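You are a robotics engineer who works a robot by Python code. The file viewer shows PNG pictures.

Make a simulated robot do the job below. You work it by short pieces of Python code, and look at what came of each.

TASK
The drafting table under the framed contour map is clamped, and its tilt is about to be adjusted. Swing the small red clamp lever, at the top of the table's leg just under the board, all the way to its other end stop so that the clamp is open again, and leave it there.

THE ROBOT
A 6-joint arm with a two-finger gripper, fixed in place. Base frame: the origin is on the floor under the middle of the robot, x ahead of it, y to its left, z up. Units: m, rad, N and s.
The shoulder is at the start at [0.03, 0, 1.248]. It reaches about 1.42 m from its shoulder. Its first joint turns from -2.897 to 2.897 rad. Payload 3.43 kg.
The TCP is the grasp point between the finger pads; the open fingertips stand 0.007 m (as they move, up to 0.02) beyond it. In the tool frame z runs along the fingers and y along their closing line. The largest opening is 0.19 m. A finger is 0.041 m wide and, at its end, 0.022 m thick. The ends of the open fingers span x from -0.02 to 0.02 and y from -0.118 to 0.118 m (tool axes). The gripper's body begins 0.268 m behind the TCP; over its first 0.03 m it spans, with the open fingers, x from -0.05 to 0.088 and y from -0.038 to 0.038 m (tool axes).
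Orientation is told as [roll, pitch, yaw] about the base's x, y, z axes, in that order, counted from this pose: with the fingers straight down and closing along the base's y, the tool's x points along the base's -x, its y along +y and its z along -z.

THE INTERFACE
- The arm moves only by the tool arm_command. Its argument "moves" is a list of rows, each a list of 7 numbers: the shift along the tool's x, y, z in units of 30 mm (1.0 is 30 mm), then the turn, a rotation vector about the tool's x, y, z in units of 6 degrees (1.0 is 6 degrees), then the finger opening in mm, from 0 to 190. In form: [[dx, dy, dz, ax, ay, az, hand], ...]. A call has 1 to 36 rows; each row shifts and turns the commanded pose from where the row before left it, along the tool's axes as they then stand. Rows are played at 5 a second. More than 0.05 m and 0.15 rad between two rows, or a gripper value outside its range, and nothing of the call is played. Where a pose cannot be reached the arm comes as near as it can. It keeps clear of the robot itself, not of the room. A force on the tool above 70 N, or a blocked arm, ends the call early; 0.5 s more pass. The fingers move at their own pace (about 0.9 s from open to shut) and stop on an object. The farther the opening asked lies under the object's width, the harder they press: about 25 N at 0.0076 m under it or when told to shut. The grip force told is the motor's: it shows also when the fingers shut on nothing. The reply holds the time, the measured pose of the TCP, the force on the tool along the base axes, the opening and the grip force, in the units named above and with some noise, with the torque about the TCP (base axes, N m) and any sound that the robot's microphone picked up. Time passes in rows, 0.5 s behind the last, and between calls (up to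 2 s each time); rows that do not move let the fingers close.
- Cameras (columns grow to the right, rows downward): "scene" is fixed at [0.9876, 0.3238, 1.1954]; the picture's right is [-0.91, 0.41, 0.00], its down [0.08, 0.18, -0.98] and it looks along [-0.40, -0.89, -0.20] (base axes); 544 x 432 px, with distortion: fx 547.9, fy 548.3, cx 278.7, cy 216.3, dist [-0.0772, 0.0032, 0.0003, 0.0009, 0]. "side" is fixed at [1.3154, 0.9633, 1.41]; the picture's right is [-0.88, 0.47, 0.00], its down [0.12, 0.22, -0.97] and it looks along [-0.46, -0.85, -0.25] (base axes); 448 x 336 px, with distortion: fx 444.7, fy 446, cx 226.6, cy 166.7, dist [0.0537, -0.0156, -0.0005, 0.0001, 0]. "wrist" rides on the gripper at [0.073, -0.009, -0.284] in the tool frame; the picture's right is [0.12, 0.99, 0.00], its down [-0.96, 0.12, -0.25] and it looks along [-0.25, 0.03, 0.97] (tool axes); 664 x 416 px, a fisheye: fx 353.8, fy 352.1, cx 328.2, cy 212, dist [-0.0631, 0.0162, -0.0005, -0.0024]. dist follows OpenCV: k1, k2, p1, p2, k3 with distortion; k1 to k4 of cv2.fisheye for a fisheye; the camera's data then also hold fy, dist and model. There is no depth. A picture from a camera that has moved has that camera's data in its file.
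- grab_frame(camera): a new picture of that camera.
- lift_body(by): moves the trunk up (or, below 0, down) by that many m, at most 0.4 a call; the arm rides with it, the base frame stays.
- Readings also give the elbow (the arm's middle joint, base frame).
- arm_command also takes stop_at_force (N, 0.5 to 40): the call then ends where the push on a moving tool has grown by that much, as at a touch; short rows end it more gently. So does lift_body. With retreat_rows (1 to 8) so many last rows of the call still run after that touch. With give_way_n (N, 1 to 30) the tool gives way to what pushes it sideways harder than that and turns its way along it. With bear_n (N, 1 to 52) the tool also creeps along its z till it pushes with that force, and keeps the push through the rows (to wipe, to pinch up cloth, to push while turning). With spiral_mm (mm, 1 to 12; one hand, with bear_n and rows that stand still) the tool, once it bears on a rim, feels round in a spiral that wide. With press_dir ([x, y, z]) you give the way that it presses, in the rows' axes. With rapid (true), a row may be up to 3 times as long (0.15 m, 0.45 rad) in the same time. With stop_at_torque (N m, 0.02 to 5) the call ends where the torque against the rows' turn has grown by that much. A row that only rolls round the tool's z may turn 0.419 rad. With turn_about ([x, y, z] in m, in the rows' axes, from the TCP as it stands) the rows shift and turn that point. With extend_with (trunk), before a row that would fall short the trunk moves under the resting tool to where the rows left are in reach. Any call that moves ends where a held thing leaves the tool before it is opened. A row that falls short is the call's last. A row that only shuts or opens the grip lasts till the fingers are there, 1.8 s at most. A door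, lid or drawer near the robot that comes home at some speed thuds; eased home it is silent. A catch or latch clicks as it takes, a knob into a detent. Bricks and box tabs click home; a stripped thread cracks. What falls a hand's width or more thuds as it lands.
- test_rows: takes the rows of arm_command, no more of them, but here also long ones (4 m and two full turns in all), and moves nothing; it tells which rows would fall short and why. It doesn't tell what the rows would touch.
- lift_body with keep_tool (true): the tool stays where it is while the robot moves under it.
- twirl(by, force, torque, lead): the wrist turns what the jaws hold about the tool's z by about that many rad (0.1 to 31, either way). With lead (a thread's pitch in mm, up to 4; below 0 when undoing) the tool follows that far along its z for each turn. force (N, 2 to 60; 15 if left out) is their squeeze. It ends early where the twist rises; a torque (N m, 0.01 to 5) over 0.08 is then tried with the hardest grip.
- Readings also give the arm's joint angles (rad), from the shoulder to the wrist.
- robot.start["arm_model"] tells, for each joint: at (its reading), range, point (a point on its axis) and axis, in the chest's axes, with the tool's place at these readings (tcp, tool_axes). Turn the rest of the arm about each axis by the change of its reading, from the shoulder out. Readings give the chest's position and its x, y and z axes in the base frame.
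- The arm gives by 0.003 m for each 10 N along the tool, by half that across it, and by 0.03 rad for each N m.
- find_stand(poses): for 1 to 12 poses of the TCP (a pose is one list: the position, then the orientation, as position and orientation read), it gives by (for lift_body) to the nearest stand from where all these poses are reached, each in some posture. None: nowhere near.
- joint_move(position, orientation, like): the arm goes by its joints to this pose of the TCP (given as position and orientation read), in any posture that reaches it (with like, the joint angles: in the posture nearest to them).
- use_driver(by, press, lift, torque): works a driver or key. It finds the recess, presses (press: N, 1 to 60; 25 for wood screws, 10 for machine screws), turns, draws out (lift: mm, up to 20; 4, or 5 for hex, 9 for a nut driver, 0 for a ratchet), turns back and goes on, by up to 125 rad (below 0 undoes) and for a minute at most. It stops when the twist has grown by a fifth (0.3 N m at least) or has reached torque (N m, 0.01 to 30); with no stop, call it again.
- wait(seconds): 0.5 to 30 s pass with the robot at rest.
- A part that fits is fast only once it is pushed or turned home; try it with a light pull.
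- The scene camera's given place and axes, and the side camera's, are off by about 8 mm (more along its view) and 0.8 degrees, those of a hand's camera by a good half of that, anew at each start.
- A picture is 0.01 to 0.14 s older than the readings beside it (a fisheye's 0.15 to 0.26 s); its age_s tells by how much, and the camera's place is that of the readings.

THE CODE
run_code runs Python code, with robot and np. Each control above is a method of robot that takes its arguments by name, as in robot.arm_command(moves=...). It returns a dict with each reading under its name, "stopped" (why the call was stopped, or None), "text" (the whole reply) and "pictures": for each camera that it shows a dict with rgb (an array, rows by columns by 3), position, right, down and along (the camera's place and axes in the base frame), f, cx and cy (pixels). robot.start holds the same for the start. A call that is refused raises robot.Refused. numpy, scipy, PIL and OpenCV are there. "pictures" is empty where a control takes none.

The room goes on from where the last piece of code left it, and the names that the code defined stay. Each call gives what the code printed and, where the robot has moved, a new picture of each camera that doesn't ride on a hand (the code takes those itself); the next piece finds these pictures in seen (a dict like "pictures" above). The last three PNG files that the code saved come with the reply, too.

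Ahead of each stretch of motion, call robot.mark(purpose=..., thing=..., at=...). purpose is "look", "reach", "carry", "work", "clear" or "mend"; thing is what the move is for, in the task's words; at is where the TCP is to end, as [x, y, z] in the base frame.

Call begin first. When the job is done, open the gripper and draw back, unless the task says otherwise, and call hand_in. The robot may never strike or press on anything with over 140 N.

Request:
begin()

```text
The code runs in /workdir/runs/start0.
clock: 0.0
position: [0.8084, -0.0633, 1.0863]
orientation: [0.0, 0.002, -0.001]
ft_force: [0.2, 0.0, 0.3]
ft_torque: [-0.02, 0.01, 0.01]
opening: 0.19
grip_force: 0.1
joint angles: [0.086, 0.592, 0.0, 1.51, 0.002, 1.021, -0.086]
elbow: [0.3884, -0.0313, 1.6966]
trunk travel left (down, up): [-0.225, 0.215]
chest position: [0.0263, -0.0, 1.2496]
chest axes: [[0.9998, 0.0, -0.0207], [0.0, 1.0, 0.0], [0.0207, 0.0, 0.9998]]
at 0 s; pictures: scene, side
```

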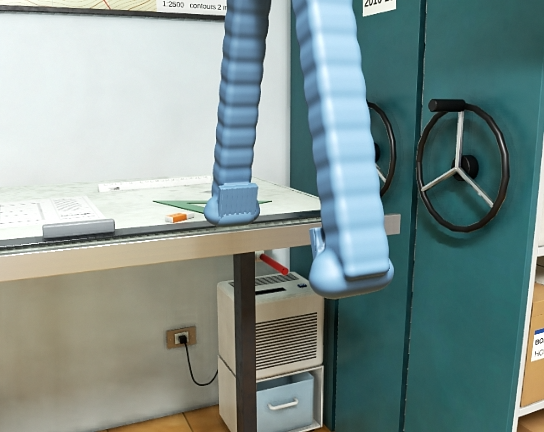

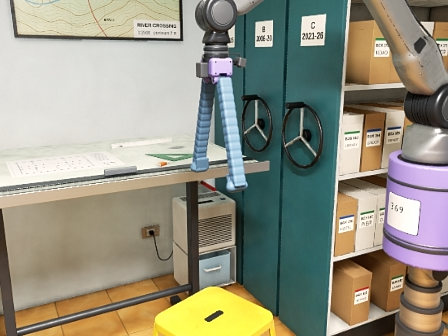

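```python
from PIL import Image
import cv2
print(robot.start.keys())
print(robot.start['arm_model'])
for k,p in robot.start['pictures'].items():
    print(k,{a:b for a,b in p.items() if a!='rgb'})
r=robot.grab_frame(camera='wrist')
print(r.keys())
w=r['pictures']['wrist']; print({a:b for a,b in w.items() if a!='rgb'})
Image.fromarray(w['rgb']).resize((1328,832),Image.LANCZOS).save('w.png')
s=robot.start['pictures']['scene']['rgb']
Image.fromarray(s[200:330,200:340]).resize((1120,1040),Image.LANCZOS).save('s.png')
s=robot.start['pictures']['side']['rgb']
Image.fromarray(s[150:230,160:250]).resize((1080,960),Image.LANCZOS).save('d.png')
```

```text
dict_keys(['stopped', 'text', 'clock', 'position', 'orientation', 'ft_force', 'ft_torque', 'opening', 'grip_force', 'joint angles', 'elbow', 'trunk travel left (down, up)', 'chest position', 'chest axes', 'pictures', 'arm_model'])
{'at': [0.08552, 0.59219, 0.0, 1.50988, 0.00157, 1.02032, -0.08622], 'range': [[-2.86234, 2.86234], [-1.46608, 2.05949], [0.0, 0.0], [0.03491, 2.56563], [-2.86234, 2.86234], [-2.00713, 2.00713], [-3.00197, 3.00197]], 'point': [[0.0078, 0.0, -0.1784], [0.0042, 0.0, -0.0004], [0.0963, -0.0082, 0.1434], [0.349, -0.0304, 0.4546], [0.4906, -0.0424, 0.4266], [0.7447, -0.064, 0.2837], [0.7475, -0.064, 0.2138]], 'axis': [[0.0207, 0.0, -0.9998], [0.0854, 0.9963, 0.0018], [0.0, 0.0, 0.0], [0.0854, 0.9963, 0.0018], [0.8693, -0.0736, -0.4887], [0.0862, 0.9963, 0.0032], [0.0399, -0.0003, -0.9992]], 'slides': [False, False, False, False, False, False, False], 'tcp': [0.7613, -0.0641, -0.131], 'tool_axes': [[-0.9992, 0.0001, -0.0399], [0.0002, 1.0, -0.0003], [0.0399, -0.0003, -0.9992]]}
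scene {'position': array([0.9876, 0.3238, 1.1954]), 'right': array([-0.9127,  0.4085,  0.    ]), 'down': array([ 0.0822,  0.1837, -0.9795]), 'along': array([-0.4002, -0.8941, -0.2012]), 'f': 547.9, 'cx': 278.7, 'cy': 216.3, 'fy': 548.3, 'dist': array([-0.0772,  0.0032,  0.0003,  0.0009,  0.    ]), 'model': 'radial', 'age_s': 0.023}
wrist {'position': array([ 0.7332, -0.0746,  1.3685]), 'right': array([-1.191e-01,  9.929e-01,  9.000e-04]), 'down': array([0.9625, 0.1151, 0.2458]), 'along': array([ 0.244 ,  0.0301, -0.9693]), 'f': 353.8, 'cx': 328.2, 'cy': 212.0, 'fy': 352.1, 'dist': array([-0.0631,  0.0162, -0.0005, -0.0024]), 'model': 'fisheye', 'age_s': 0.212}
side {'position': array([1.3154, 0.9633, 1.41  ]), 'right': array([-0.8806,  0.4739,  0.    ]), 'down': array([ 0.1192,  0.2214, -0.9679]), 'along': array([-0.4587, -0.8523, -0.2515]), 'f': 444.7, 'cx': 226.6, 'cy': 166.7, 'fy': 446.0, 'dist': array([ 0.0537, -0.0156, -0.0005,  0.0001,  0.    ]), 'model': 'radial', 'age_s': 0.03}
dict_keys(['stopped', 'text', 'taken', 'pictures'])
{'position': array([ 0.7332, -0.0746,  1.3685]), 'right': array([-1.191e-01,  9.929e-01,  9.000e-04]), 'down': array([0.9625, 0.1151, 0.2458]), 'along': array([ 0.244 ,  0.0301, -0.9693]), 'f': 353.8, 'cx': 328.2, 'cy': 212.0, 'fy': 352.1, 'dist': array([-0.0631,  0.0162, -0.0005, -0.0024]), 'model': 'fisheye', 'age_s': 0.212}
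at 0 s; pictures: w.png, s.png, d.png
```

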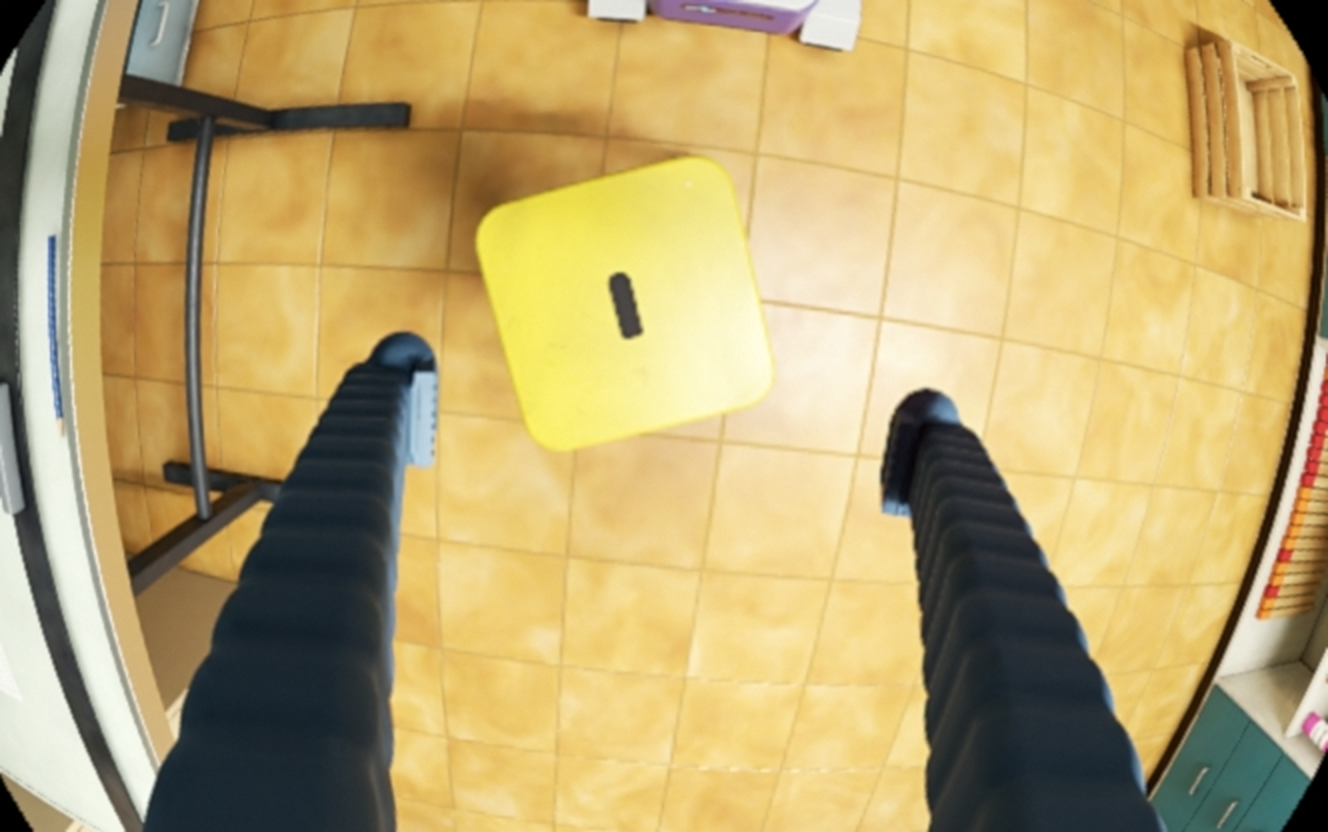

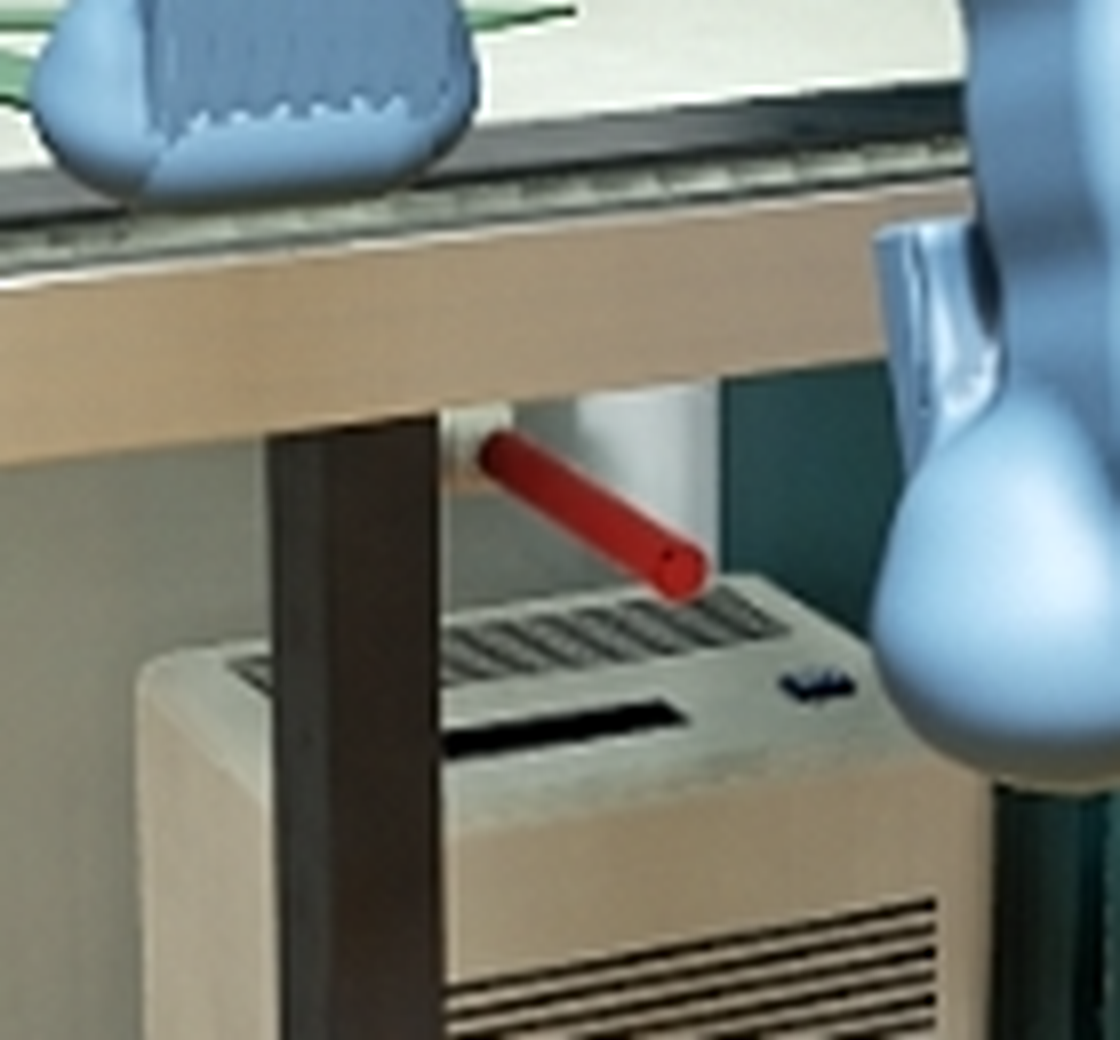

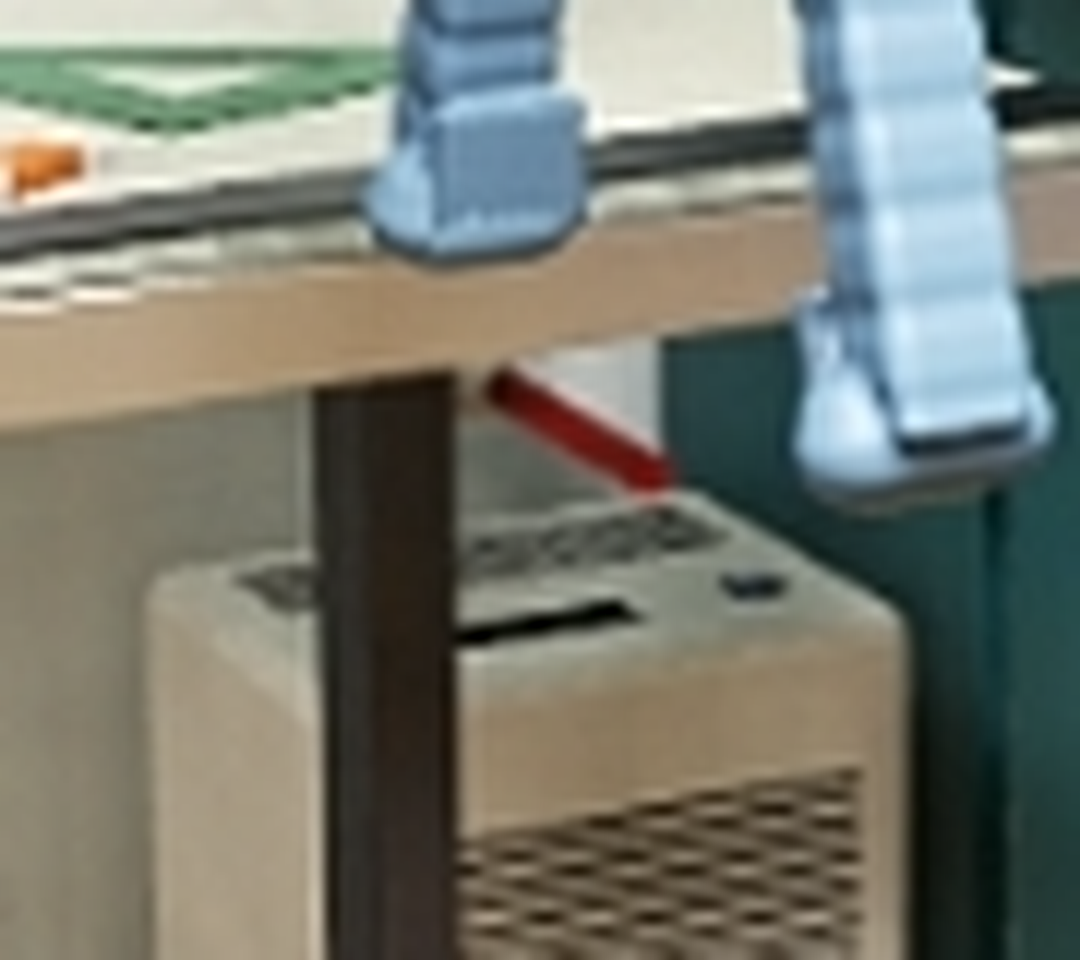

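```python
from scipy.spatial.transform import Rotation as Rot
def ray(c,u,v):
    K=np.array([[c['f'],0,c['cx']],[0,c['fy'],c['cy']],[0,0,1.]])
    p=np.array([[[u,v]]],float)
    if c['model']=='fisheye': q=cv2.fisheye.undistortPoints(p,K,np.array(c['dist'],float))[0,0]
    else: q=cv2.undistortPoints(p,K,np.array(c['dist'],float))[0,0]
    d=q[0]*np.array(c['right'])+q[1]*np.array(c['down'])+np.array(c['along'])
    return np.array(c['position']),d/np.linalg.norm(d)
def proj(c,P):
    P=np.atleast_2d(P).astype(float)
    K=np.array([[c['f'],0,c['cx']],[0,c['fy'],c['cy']],[0,0,1.]])
    Q=(P-c['position'])@np.array([c['right'],c['down'],c['along']]).T
    if c['model']=='fisheye': q,_=cv2.fisheye.projectPoints(Q[None],np.zeros(3),np.zeros(3),K,np.array(c['dist'],float))
    else: q,_=cv2.projectPoints(Q,np.zeros(3),np.zeros(3),K,np.array(c['dist'],float))
    return q.reshape(-1,2)
def tri(rs):
    A=np.zeros((3,3));b=np.zeros(3)
    for o,d in rs:
        M=np.eye(3)-np.outer(d,d);A+=M;b+=M@o
    P=np.linalg.solve(A,b)
    return P,[np.linalg.norm(np.cross(P-o,d)) for o,d in rs]
def hit(r,ax,val):
    o,d=r;return o+d*(val-o[ax])/d[ax]
S=robot.start['pictures']['scene'];D=robot.start['pictures']['side'];W0=w
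sp=lambda x,y:(200+x/8-.5,200+y/8-.5)
dp=lambda x,y:(160+x/12-.5,150+y/12-.5)
wp=lambda x,y:(x/2-.5,y/2-.5)
print('tip',tri([ray(S,*sp(678,570)),ray(D,*dp(655,475))]))
print('root',tri([ray(S,*sp(497,452)),ray(D,*dp(503,385))]))
print('tipray',ray(S,*sp(678,570)),ray(D,*dp(655,475)))
for n,p in dict(footfront=(410,115),footback=(168,130),legbase=(272,120),foot2back=(165,472),leg2base=(255,490)).items():
    print(n,hit(ray(W0,*wp(*p)),2,0.03))
for p in [(125,75),(120,103),(130,560),(135,595)]:
    print(ray(W0,*wp(*p)))
Image.fromarray(S['rgb']).resize((1632,1296),Image.LANCZOS).save('s.png')
Image.fromarray(D['rgb']).resize((1344,1008),Image.LANCZOS).save('d.png')
Image.fromarray(W0['rgb'][:140,:220]).resize((1320,840),Image.LANCZOS).save('w.png')
```

```text
tip (array([0.91388985, 0.16250971, 1.13448598]), [np.float64(0.005508705036039325), np.float64(0.005508705036039142)])
root (array([ 0.77004999, -0.20940984,  1.03061309]), [np.float64(0.002460186208654027), np.float64(0.002460186208653936)])
tipray (array([0.9876, 0.3238, 1.1954]), array([-0.3992796 , -0.86737332, -0.29705105])) (array([1.3154, 0.9633, 1.41  ]), array([-0.42721237, -0.85308303, -0.29956458]))
footfront [ 0.49511705 -0.59654527  0.03      ]
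footback [ 0.49427005 -1.25837321  0.03      ]
legbase [ 0.49507085 -0.93444547  0.03      ]
foot2back [ 1.33715668 -1.23966511  0.03      ]
leg2base [ 1.3361947  -0.94092126  0.03      ]
(array([ 0.7332, -0.0746,  1.3685]), array([-0.20628962, -0.70499957, -0.6785427 ]))
(array([ 0.7332, -0.0746,  1.3685]), array([-0.16910407, -0.7098977 , -0.68370247]))
(array([ 0.7332, -0.0746,  1.3685]), array([ 0.42447146, -0.64603159, -0.634403  ]))
(array([ 0.7332, -0.0746,  1.3685]), array([ 0.46627796, -0.63331505, -0.61765436]))
at 0 s; pictures: s.png, d.png, w.png
```

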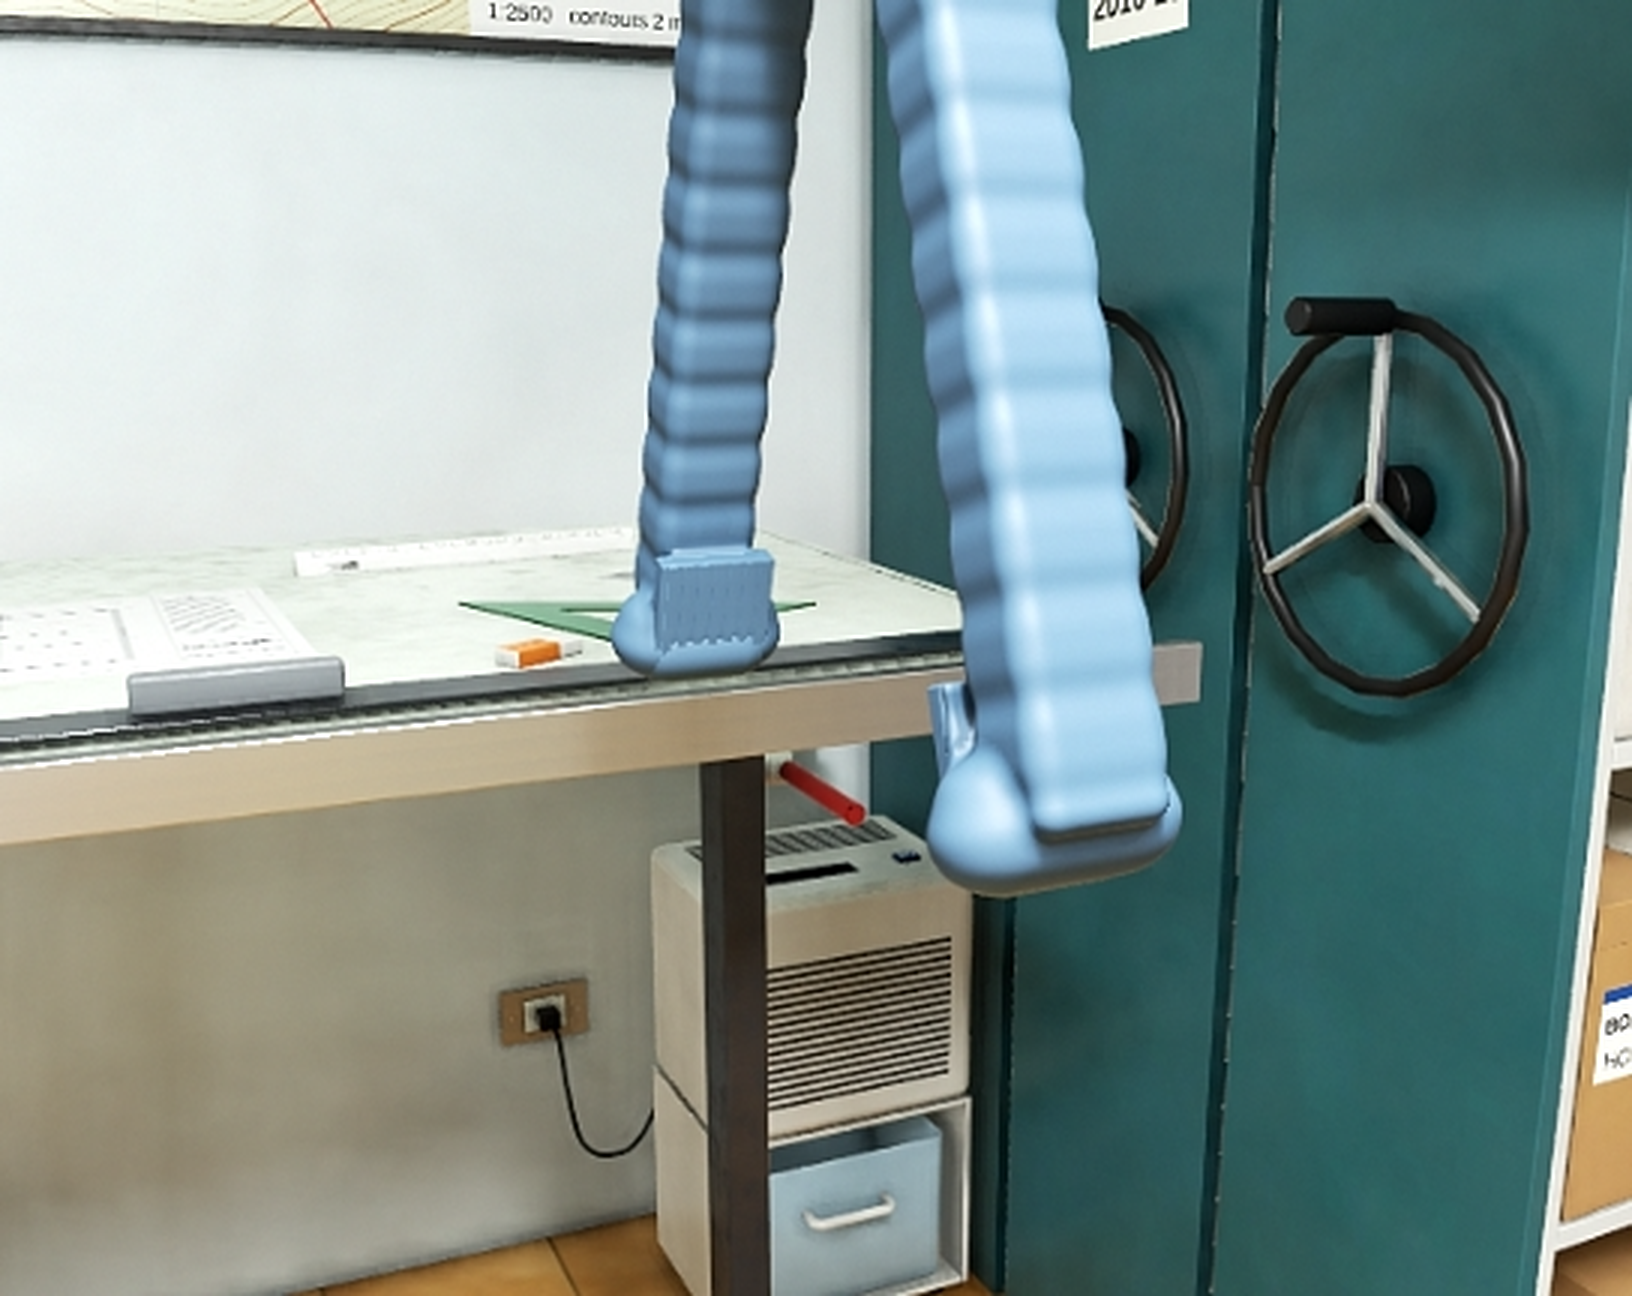

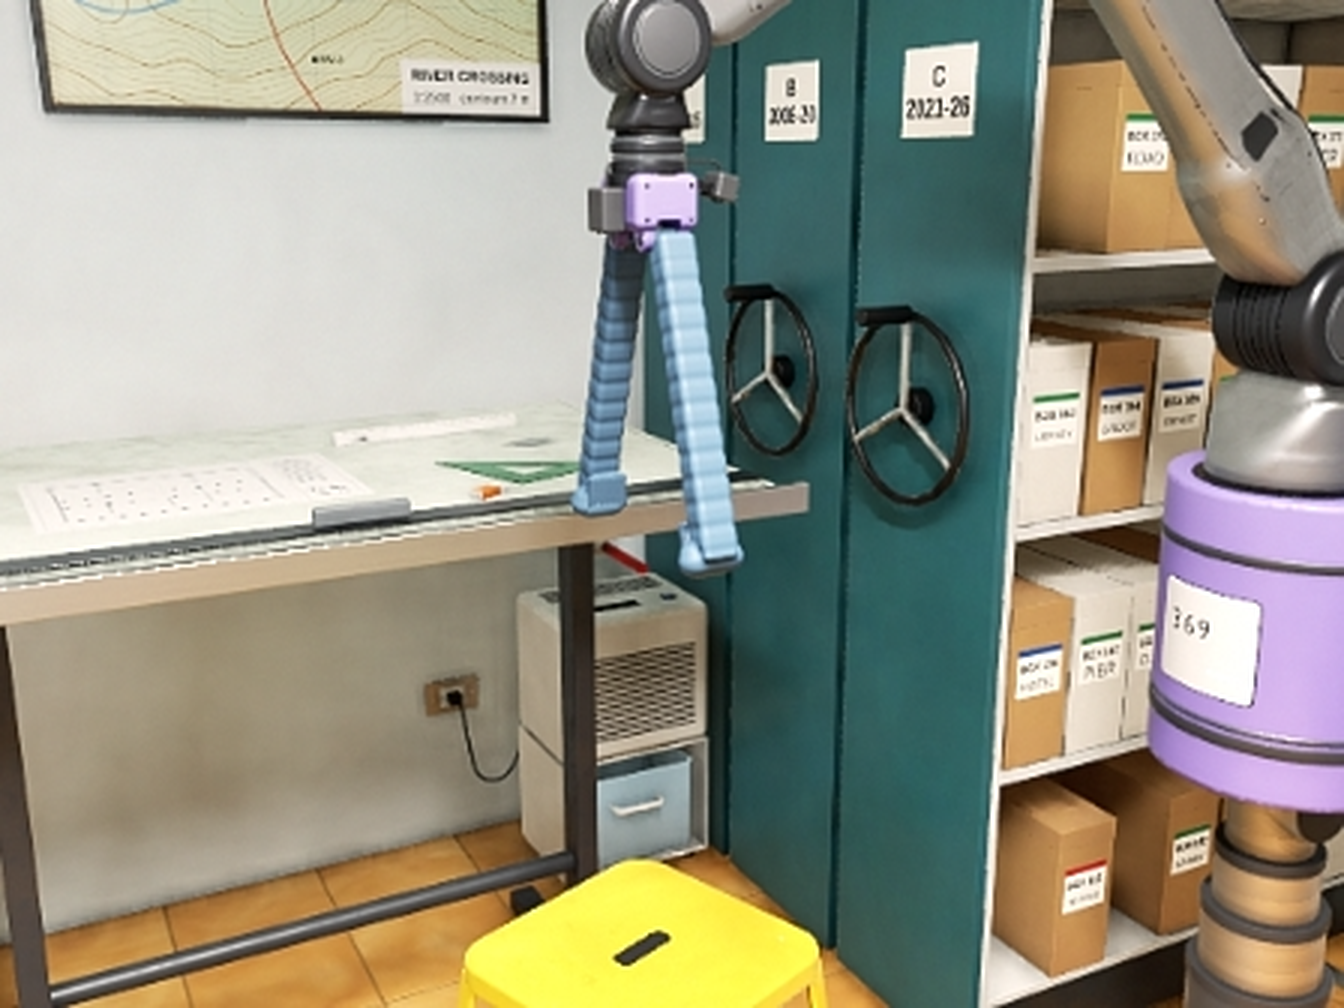

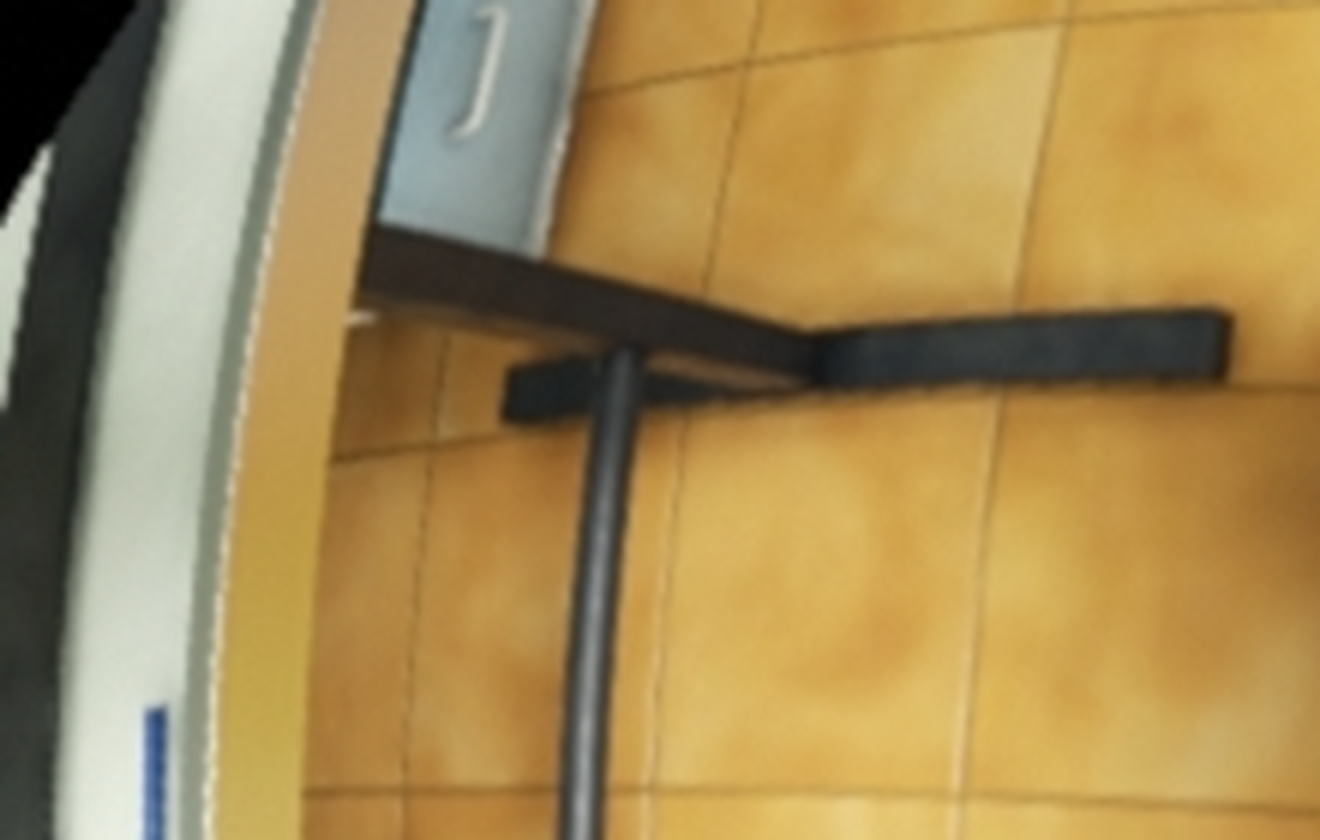

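```python
s3=lambda x,y:(x/3-.5,y/3-.5)
w6=lambda x,y:(x/6-.5,y/6-.5)
def vline(rs):
    A=[];b=[]
    for o,d in rs:
        n=np.array([-d[1],d[0]]);n/=np.linalg.norm(n);A.append(n);b.append(n@o[:2])
    return np.linalg.lstsq(np.array(A),np.array(b),rcond=None)[0]
# leg's outer front edge (-x,+y)
print('leg edge',vline([ray(S,*sp(440,500)),ray(W0,*w6(385,223))]),vline([ray(D,*dp(457,500)),ray(W0,*w6(385,223))]))
print('leg edge2',vline([ray(S,*sp(330,500)),ray(W0,*w6(365,290))]))
for y in(-0.90,-0.93,-0.96):
    print(y,'leg',hit(ray(S,*sp(440,500)),1,y),hit(ray(S,*sp(330,500)),1,y),hit(ray(S,*sp(270,500)),1,y-.04))
    print('  root',hit(ray(S,*sp(497,452)),1,y),hit(ray(D,*dp(503,385)),1,y))
for x in (0.43,0.44,0.45,0.46):
    print(x,'root',hit(ray(S,*sp(497,452)),0,x),'tip',hit(ray(S,*sp(678,570)),0,x),hit(ray(D,*dp(655,475)),0,x))
def xline(rs):
    A=[];b=[]
    for o,d in rs:
        n=np.array([-d[2],d[1]]);n/=np.linalg.norm(n);A.append(n);b.append(n@o[1:])
    return np.linalg.lstsq(np.array(A),np.array(b),rcond=None)[0]
lo=xline([ray(S,*s3(400,795)),ray(W0,*w6(305,700))]);print('board low edge',lo)
up=xline([ray(S,*s3(400,728)),ray(W0,*w6(218,700))]);print('board up edge',up)
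print(hit(ray(S,*s3(1200,700)),1,lo[0]),hit(ray(S,*s3(0,843)),1,lo[0]),hit(ray(D,*s3(808,512)),1,lo[0]))
print('shelf floor',hit(ray(D,*s3(835,965)),2,0),hit(ray(D,*s3(730,858)),2,0))
for z in (0.4,0.45,0.5):
  print('stool',[hit(ray(W0,*wp(*p)),2,z).round(3) for p in [(480,225),(720,160),(772,395),(545,450)]])
print(tri([ray(W0,*wp(625,305)),ray(D,*s3(642,947))]))
print('wheel hub',tri([ray(S,*s3(1370,508)),ray(D,*s3(903,408))]),tri([ray(S,*s3(1298,316)),ray(D,*s3(863,318))]))
```

```text
leg edge [ 0.43982243 -1.06791195] [ 0.5237843  -0.78363552]
leg edge2 [ 0.49090946 -1.04128046]
-0.9 leg [ 0.50591254 -0.9         0.80936802] [ 0.54231498 -0.9         0.81370772] [ 0.54792333 -0.94        0.80363103]
  root [ 0.48661668 -0.9         0.82265168] [ 0.45002992 -0.9         0.80340471]
-0.93 leg [ 0.49410455 -0.93        0.79990491] [ 0.53139935 -0.93        0.80435099] [ 0.53748632 -0.97        0.79433124]
  root [ 0.47433567 -0.93        0.81351419] [ 0.43609706 -0.93        0.79363824]
-0.96 leg [ 0.48229656 -0.96        0.79044179] [ 0.52048372 -0.96        0.79499426] [ 0.5270493  -1.          0.78503145]
  root [ 0.46205466 -0.96        0.80437671] [ 0.4221642  -0.96        0.78387177]
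0.43 root [ 0.43       -1.03830298  0.78052698] tip [ 0.43       -0.88749996  0.78056372] [ 0.43       -0.80471928  0.78915074]
0.44 root [ 0.44       -1.01387502  0.78796731] tip [ 0.44       -0.86577651  0.78800339] [ 0.44       -0.78475069  0.79616282]
0.45 root [ 0.45       -0.98944706  0.79540765] tip [ 0.45       -0.84405305  0.79544307] [ 0.45       -0.76478209  0.8031749 ]
0.46 root [ 0.46       -0.9650191   0.80284798] tip [ 0.46       -0.82232959  0.80288274] [ 0.46       -0.7448135   0.81018697]
board low edge [-0.51062147  0.95213388]
board up edge [-0.51150659  0.98744375]
[ 0.36078701 -0.51062147  0.95409951] [ 1.0535647  -0.51062147  0.95052991] [ 0.32492118 -0.51062147  0.9360884 ]
shelf floor [ 0.06497506 -0.7776746   0.        ] [ 0.04229881 -1.18946221  0.        ]
stool [array([ 0.72 , -0.324,  0.4  ]), array([ 0.595, -0.004,  0.4  ]), array([0.914, 0.111, 0.4  ]), array([ 1.033, -0.201,  0.4  ])]
stool [array([ 0.721, -0.311,  0.45 ]), array([ 0.602, -0.008,  0.45 ]), array([0.905, 0.101, 0.45 ]), array([ 1.018, -0.194,  0.45 ])]
stool [array([ 0.721, -0.298,  0.5  ]), array([ 0.609, -0.012,  0.5  ]), array([0.895, 0.092, 0.5  ]), array([ 1.002, -0.188,  0.5  ])]
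(array([ 0.79086793, -0.09904854,  0.64460717]), [np.float64(0.002337355858653673), np.float64(0.002337355858653465)])
wheel hub (array([-0.00498142, -0.75341272,  1.02277769]), [np.float64(0.015374346556669903), np.float64(0.015374346556669949)]) (array([ 0.16880764, -0.64144019,  1.18662035]), [np.float64(0.01814297931951615), np.float64(0.018142979319516004)])
at 0 s; pictures: none, as the robot has not moved
```

```python
from scipy.optimize import least_squares
AM=robot.start['arm_model']
q0=np.array(AM['at']);PT=np.array(AM['point']);AX=np.array(AM['axis']);RG=np.array(AM['range'])
C0=np.array(robot.start['chest position']);CA=np.array(robot.start['chest axes']).T
Rref=np.diag([-1.,1,-1])
def o2R(o): return Rot.from_euler('xyz',o).as_matrix()@Rref
def R2o(R): return Rot.from_matrix(R@Rref.T).as_euler('xyz')
def fk(q,C=C0,A=CA):
    R=np.eye(3);t=np.zeros(3);pts=[]
    for i in range(7):
        pts.append(R@PT[i]+t)
        if i==2: continue
        a=AX[i]/np.linalg.norm(AX[i])
        Ri=Rot.from_rotvec(a*(q[i]-q0[i])).as_matrix()
        t=R@(PT[i]-Ri@PT[i])+t;R=R@Ri
    p=R@np.array(AM['tcp'])+t;Rt=R@np.array(AM['tool_axes']).T
    return C+A@p,A@Rt,np.array([C+A@x for x in pts])
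print(fk(q0))
idx=[0,1,3,4,5,6]
def ik(p,R,qi,C=C0):
    def f(x):
        q=np.zeros(7);q[idx]=x
        pp,RR,_=fk(q,C)
        return np.r_[pp-p,0.3*Rot.from_matrix(RR@R.T).as_rotvec()]
    s=least_squares(f,np.clip(np.array(qi)[idx],RG[idx,0]+1e-4,RG[idx,1]-1e-4),bounds=(RG[idx,0],RG[idx,1]))
    q=np.zeros(7);q[idx]=s.x
    return q,np.linalg.norm(s.fun)
def toolR(yaw,pitch,roll=0):
    # yaw: from -y toward +x; pitch: up; roll 0: camera on top
    y,p=np.radians([yaw,pitch])
    z=np.array([np.sin(y)*np.cos(p),-np.cos(y)*np.cos(p),np.sin(p)])
    x=np.array([0,0,1.])-z*z[2];x/=np.linalg.norm(x)
    return np.c_[x,np.cross(z,x),z]@Rot.from_euler('z',roll,degrees=True).as_matrix()
Rs=o2R(robot.start['orientation']);Ps=np.array(robot.start['position'])
for roll in (0,90,-90,180):
  Rg=toolR(10,0,roll);Pg=np.array([0.41,-0.55,0.80])
  for dz in (0,-0.2):
    C=C0+[0,0,dz];q=q0.copy();rv=Rot.from_matrix(Rg@Rs.T).as_rotvec();Pa=Ps+[0,0,dz]
    out=[]
    for s in np.linspace(0,1,21):
        q,e=ik(Pa+(Pg-Pa)*s,Rot.from_rotvec(rv*s).as_matrix()@Rs,q,C);out.append(np.r_[q,e])
    print(roll,dz,Rg[:,0].round(2));print(np.array(out)[::5].round(2))
print('far corner',hit(ray(S,*s3(760,535)),0,0.36),hit(ray(D,*s3(560,402)),0,0.325))
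Image.fromarray(S['rgb'][60:300,330:544]).resize((214*5,240*5),Image.LANCZOS).save('s.png')
Image.fromarray(D['rgb'][70:200,210:350]).resize((140*8,130*8),Image.LANCZOS).save('d.png')
```

```text
(array([ 0.78473604, -0.0641    ,  1.10286729]), array([[-9.9982609e-01,  1.9375000e-04,  1.9208580e-02],
       [ 1.0000000e-04,  1.0000000e+00, -3.0000000e-04],
       [-1.9208580e-02, -3.0408000e-04, -9.9982609e-01]]), array([[ 0.03040556,  0.        ,  1.07107422],
       [ 0.03049088,  0.        ,  1.24911314],
       [ 0.12554912, -0.0082    ,  1.39097791],
       [ 0.38464042, -0.0304    ,  1.69688478],
       [ 0.5256325 , -0.0424    ,  1.66595926],
       [ 0.77672365, -0.064     ,  1.51782797],
       [ 0.77807616, -0.064     ,  1.44788399]]))
0 0 [0. 0. 1.]
[[ 0.08  0.66  0.    1.42 -0.    1.06 -0.08  0.  ]
 [ 0.04  0.73  0.    1.56 -0.43  1.1  -0.14  0.  ]
 [ 0.02  0.86  0.    1.84 -0.96  1.06  0.04  0.  ]
 [ 0.07  1.16  0.    2.12 -1.57  1.24  0.43  0.  ]
 [ 0.43  1.63  0.    2.17 -2.07  1.93  0.57  0.  ]]
0 -0.2 [0. 0. 1.]
[[ 0.08  0.66  0.    1.42 -0.    1.06 -0.08  0.  ]
 [ 0.04  0.69  0.    1.52 -0.42  1.18 -0.17  0.  ]
 [ 0.02  0.72  0.    1.84 -0.9   1.15 -0.1   0.  ]
 [ 0.07  0.87  0.    2.23 -1.51  1.25  0.25  0.  ]
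 [ 0.43  1.27  0.    2.5  -2.08  1.92  0.55  0.  ]]
90 0 [-0.98 -0.17  0.  ]
[[ 0.08  0.66  0.    1.42 -0.    1.06 -0.08  0.  ]
 [ 0.04  0.59  0.    1.86 -0.6   0.73  0.39  0.  ]
 [ 0.03  0.72  0.    2.21 -1.51  0.78  1.32  0.  ]
 [ 0.11  1.14  0.    2.37 -1.95  1.29  1.96  0.  ]
 [ 0.43  1.64  0.    2.17 -2.07  1.93  2.14  0.  ]]
90 -0.2 [-0.98 -0.17  0.  ]
[[ 0.08  0.66  0.    1.42 -0.    1.06 -0.08  0.  ]
 [ 0.04  0.53  0.    1.82 -0.55  0.81  0.31  0.  ]
 [ 0.03  0.54  0.    2.2  -1.32  0.81  1.05  0.  ]
 [ 0.11  0.8   0.    2.48 -1.88  1.22  1.74  0.  ]
 [ 0.43  1.27  0.    2.5  -2.08  1.92  2.12  0.  ]]
-90 0 [0.98 0.17 0.  ]
[[ 0.08  0.66  0.    1.42 -0.    1.06 -0.08  0.  ]
 [ 0.3   0.43  0.    2.29 -0.51 -0.12  0.76  0.  ]
 [ 0.46  0.75  0.    2.57  0.05 -1.05  0.68  0.07]
 [ 0.32  1.43  0.    2.55  0.71 -2.01  1.58  0.03]
 [ 0.43  1.64  0.    2.16  1.07 -1.93  2.14  0.  ]]
-90 -0.2 [0.98 0.17 0.  ]
[[ 0.08  0.66  0.    1.42 -0.    1.06 -0.08  0.  ]
 [ 0.3   0.35  0.    2.26  1.32  0.06 -1.05  0.  ]
 [ 0.61  0.44  0.    2.57  2.86  0.73 -2.34  0.07]
 [ 0.91  1.18  0.    2.57  2.86  2.01 -2.19  0.13]
 [ 1.19  1.17  0.    2.57  2.86  2.01 -1.69  0.17]]
180 0 [-0. -0. -1.]
[[ 0.08  0.66  0.    1.42 -0.    1.06 -0.08  0.  ]
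 [ 0.11  0.48  0.    2.1  -0.87  0.36  0.96  0.  ]
 [ 0.13  0.7   0.    2.52 -2.33  0.88  2.81  0.  ]
 [ 0.18  1.06  0.    2.4  -2.1   1.27  3.    0.08]
 [ 0.31  1.48  0.    1.87 -1.76  1.55  3.    0.15]]
180 -0.2 [-0. -0. -1.]
[[ 0.08  0.66  0.    1.42 -0.    1.06 -0.08  0.  ]
 [ 0.11  0.41  0.    2.07 -0.69  0.44  0.77  0.  ]
 [ 0.13  0.46  0.    2.51 -2.14  0.72  2.53  0.  ]
 [ 0.18  0.77  0.    2.57 -2.12  1.26  3.    0.04]
 [ 0.34  0.97  0.    2.31 -1.87  1.43  3.    0.13]]
far corner [ 0.36       -1.27837736  0.96633625] [ 0.325      -1.36682988  0.95125807]
at 0 s; pictures: s.png, d.png
```

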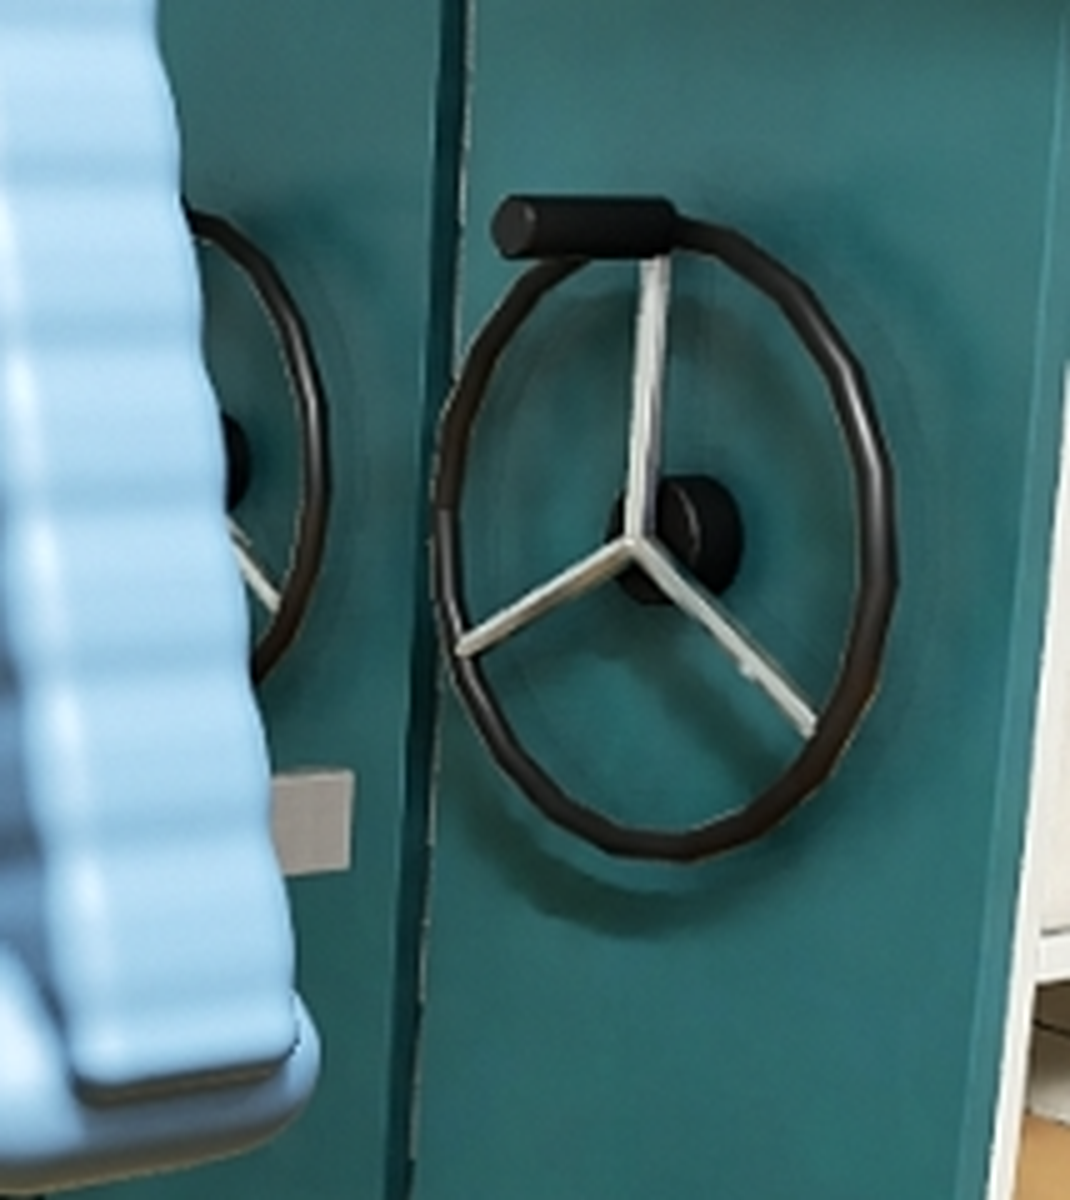

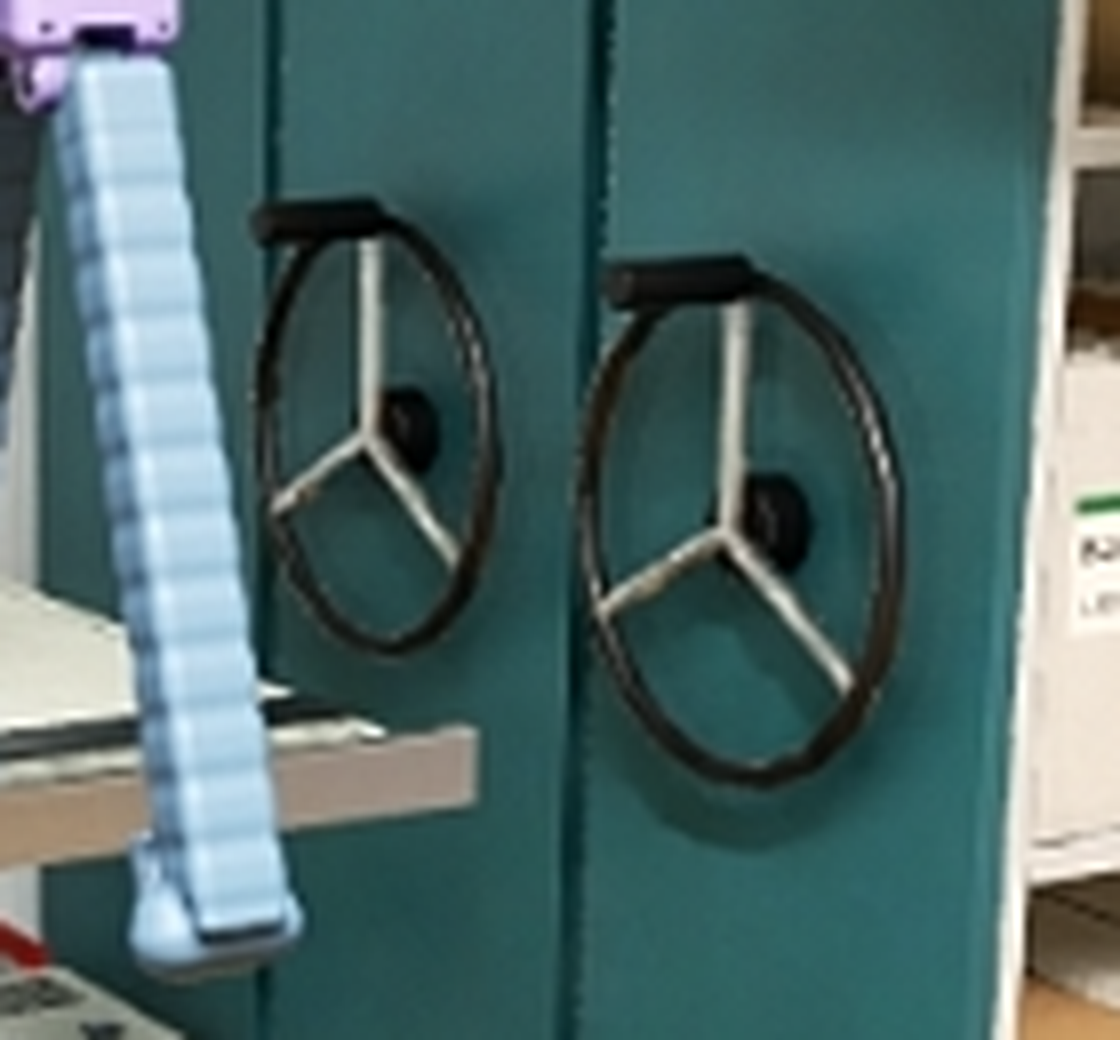

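```python
from PIL import ImageDraw
def overlay(c,pts,sc=3,crop=None,name='o.png',lines=[]):
    im=Image.fromarray(c['rgb']);im=im.resize((im.width*sc,im.height*sc),Image.LANCZOS);d=ImageDraw.Draw(im)
    for P,col in pts:
        u,v=(proj(c,P)[0]+.5)*sc;d.ellipse([u-3,v-3,u+3,v+3],fill=col)
    for L,col in lines:
        uv=(proj(c,np.array(L))+.5)*sc;d.line([tuple(x) for x in uv],fill=col,width=1)
    if crop: im=im.crop([x*sc for x in crop])
    im.save(name)
p,R,J=fk(q0)
pts=[(x,'red') for x in J]+[(p,'red'),(Ps,'lime'),(Ps+[0,0,0.268],'lime'),(Ps+[0,0,0.415],'lime'),(Ps+[0,0.095,0],'lime'),(Ps+[0,-0.095,0],'lime'),(W0['position'],'yellow')]
overlay(D,pts,3,name='d.png')
overlay(S,pts[7:],2,name='s.png')
overlay(W0,pts[7:9]+pts[11:13],2,name='w.png')
```

```text
at 0 s; pictures: d.png, s.png, w.png
```

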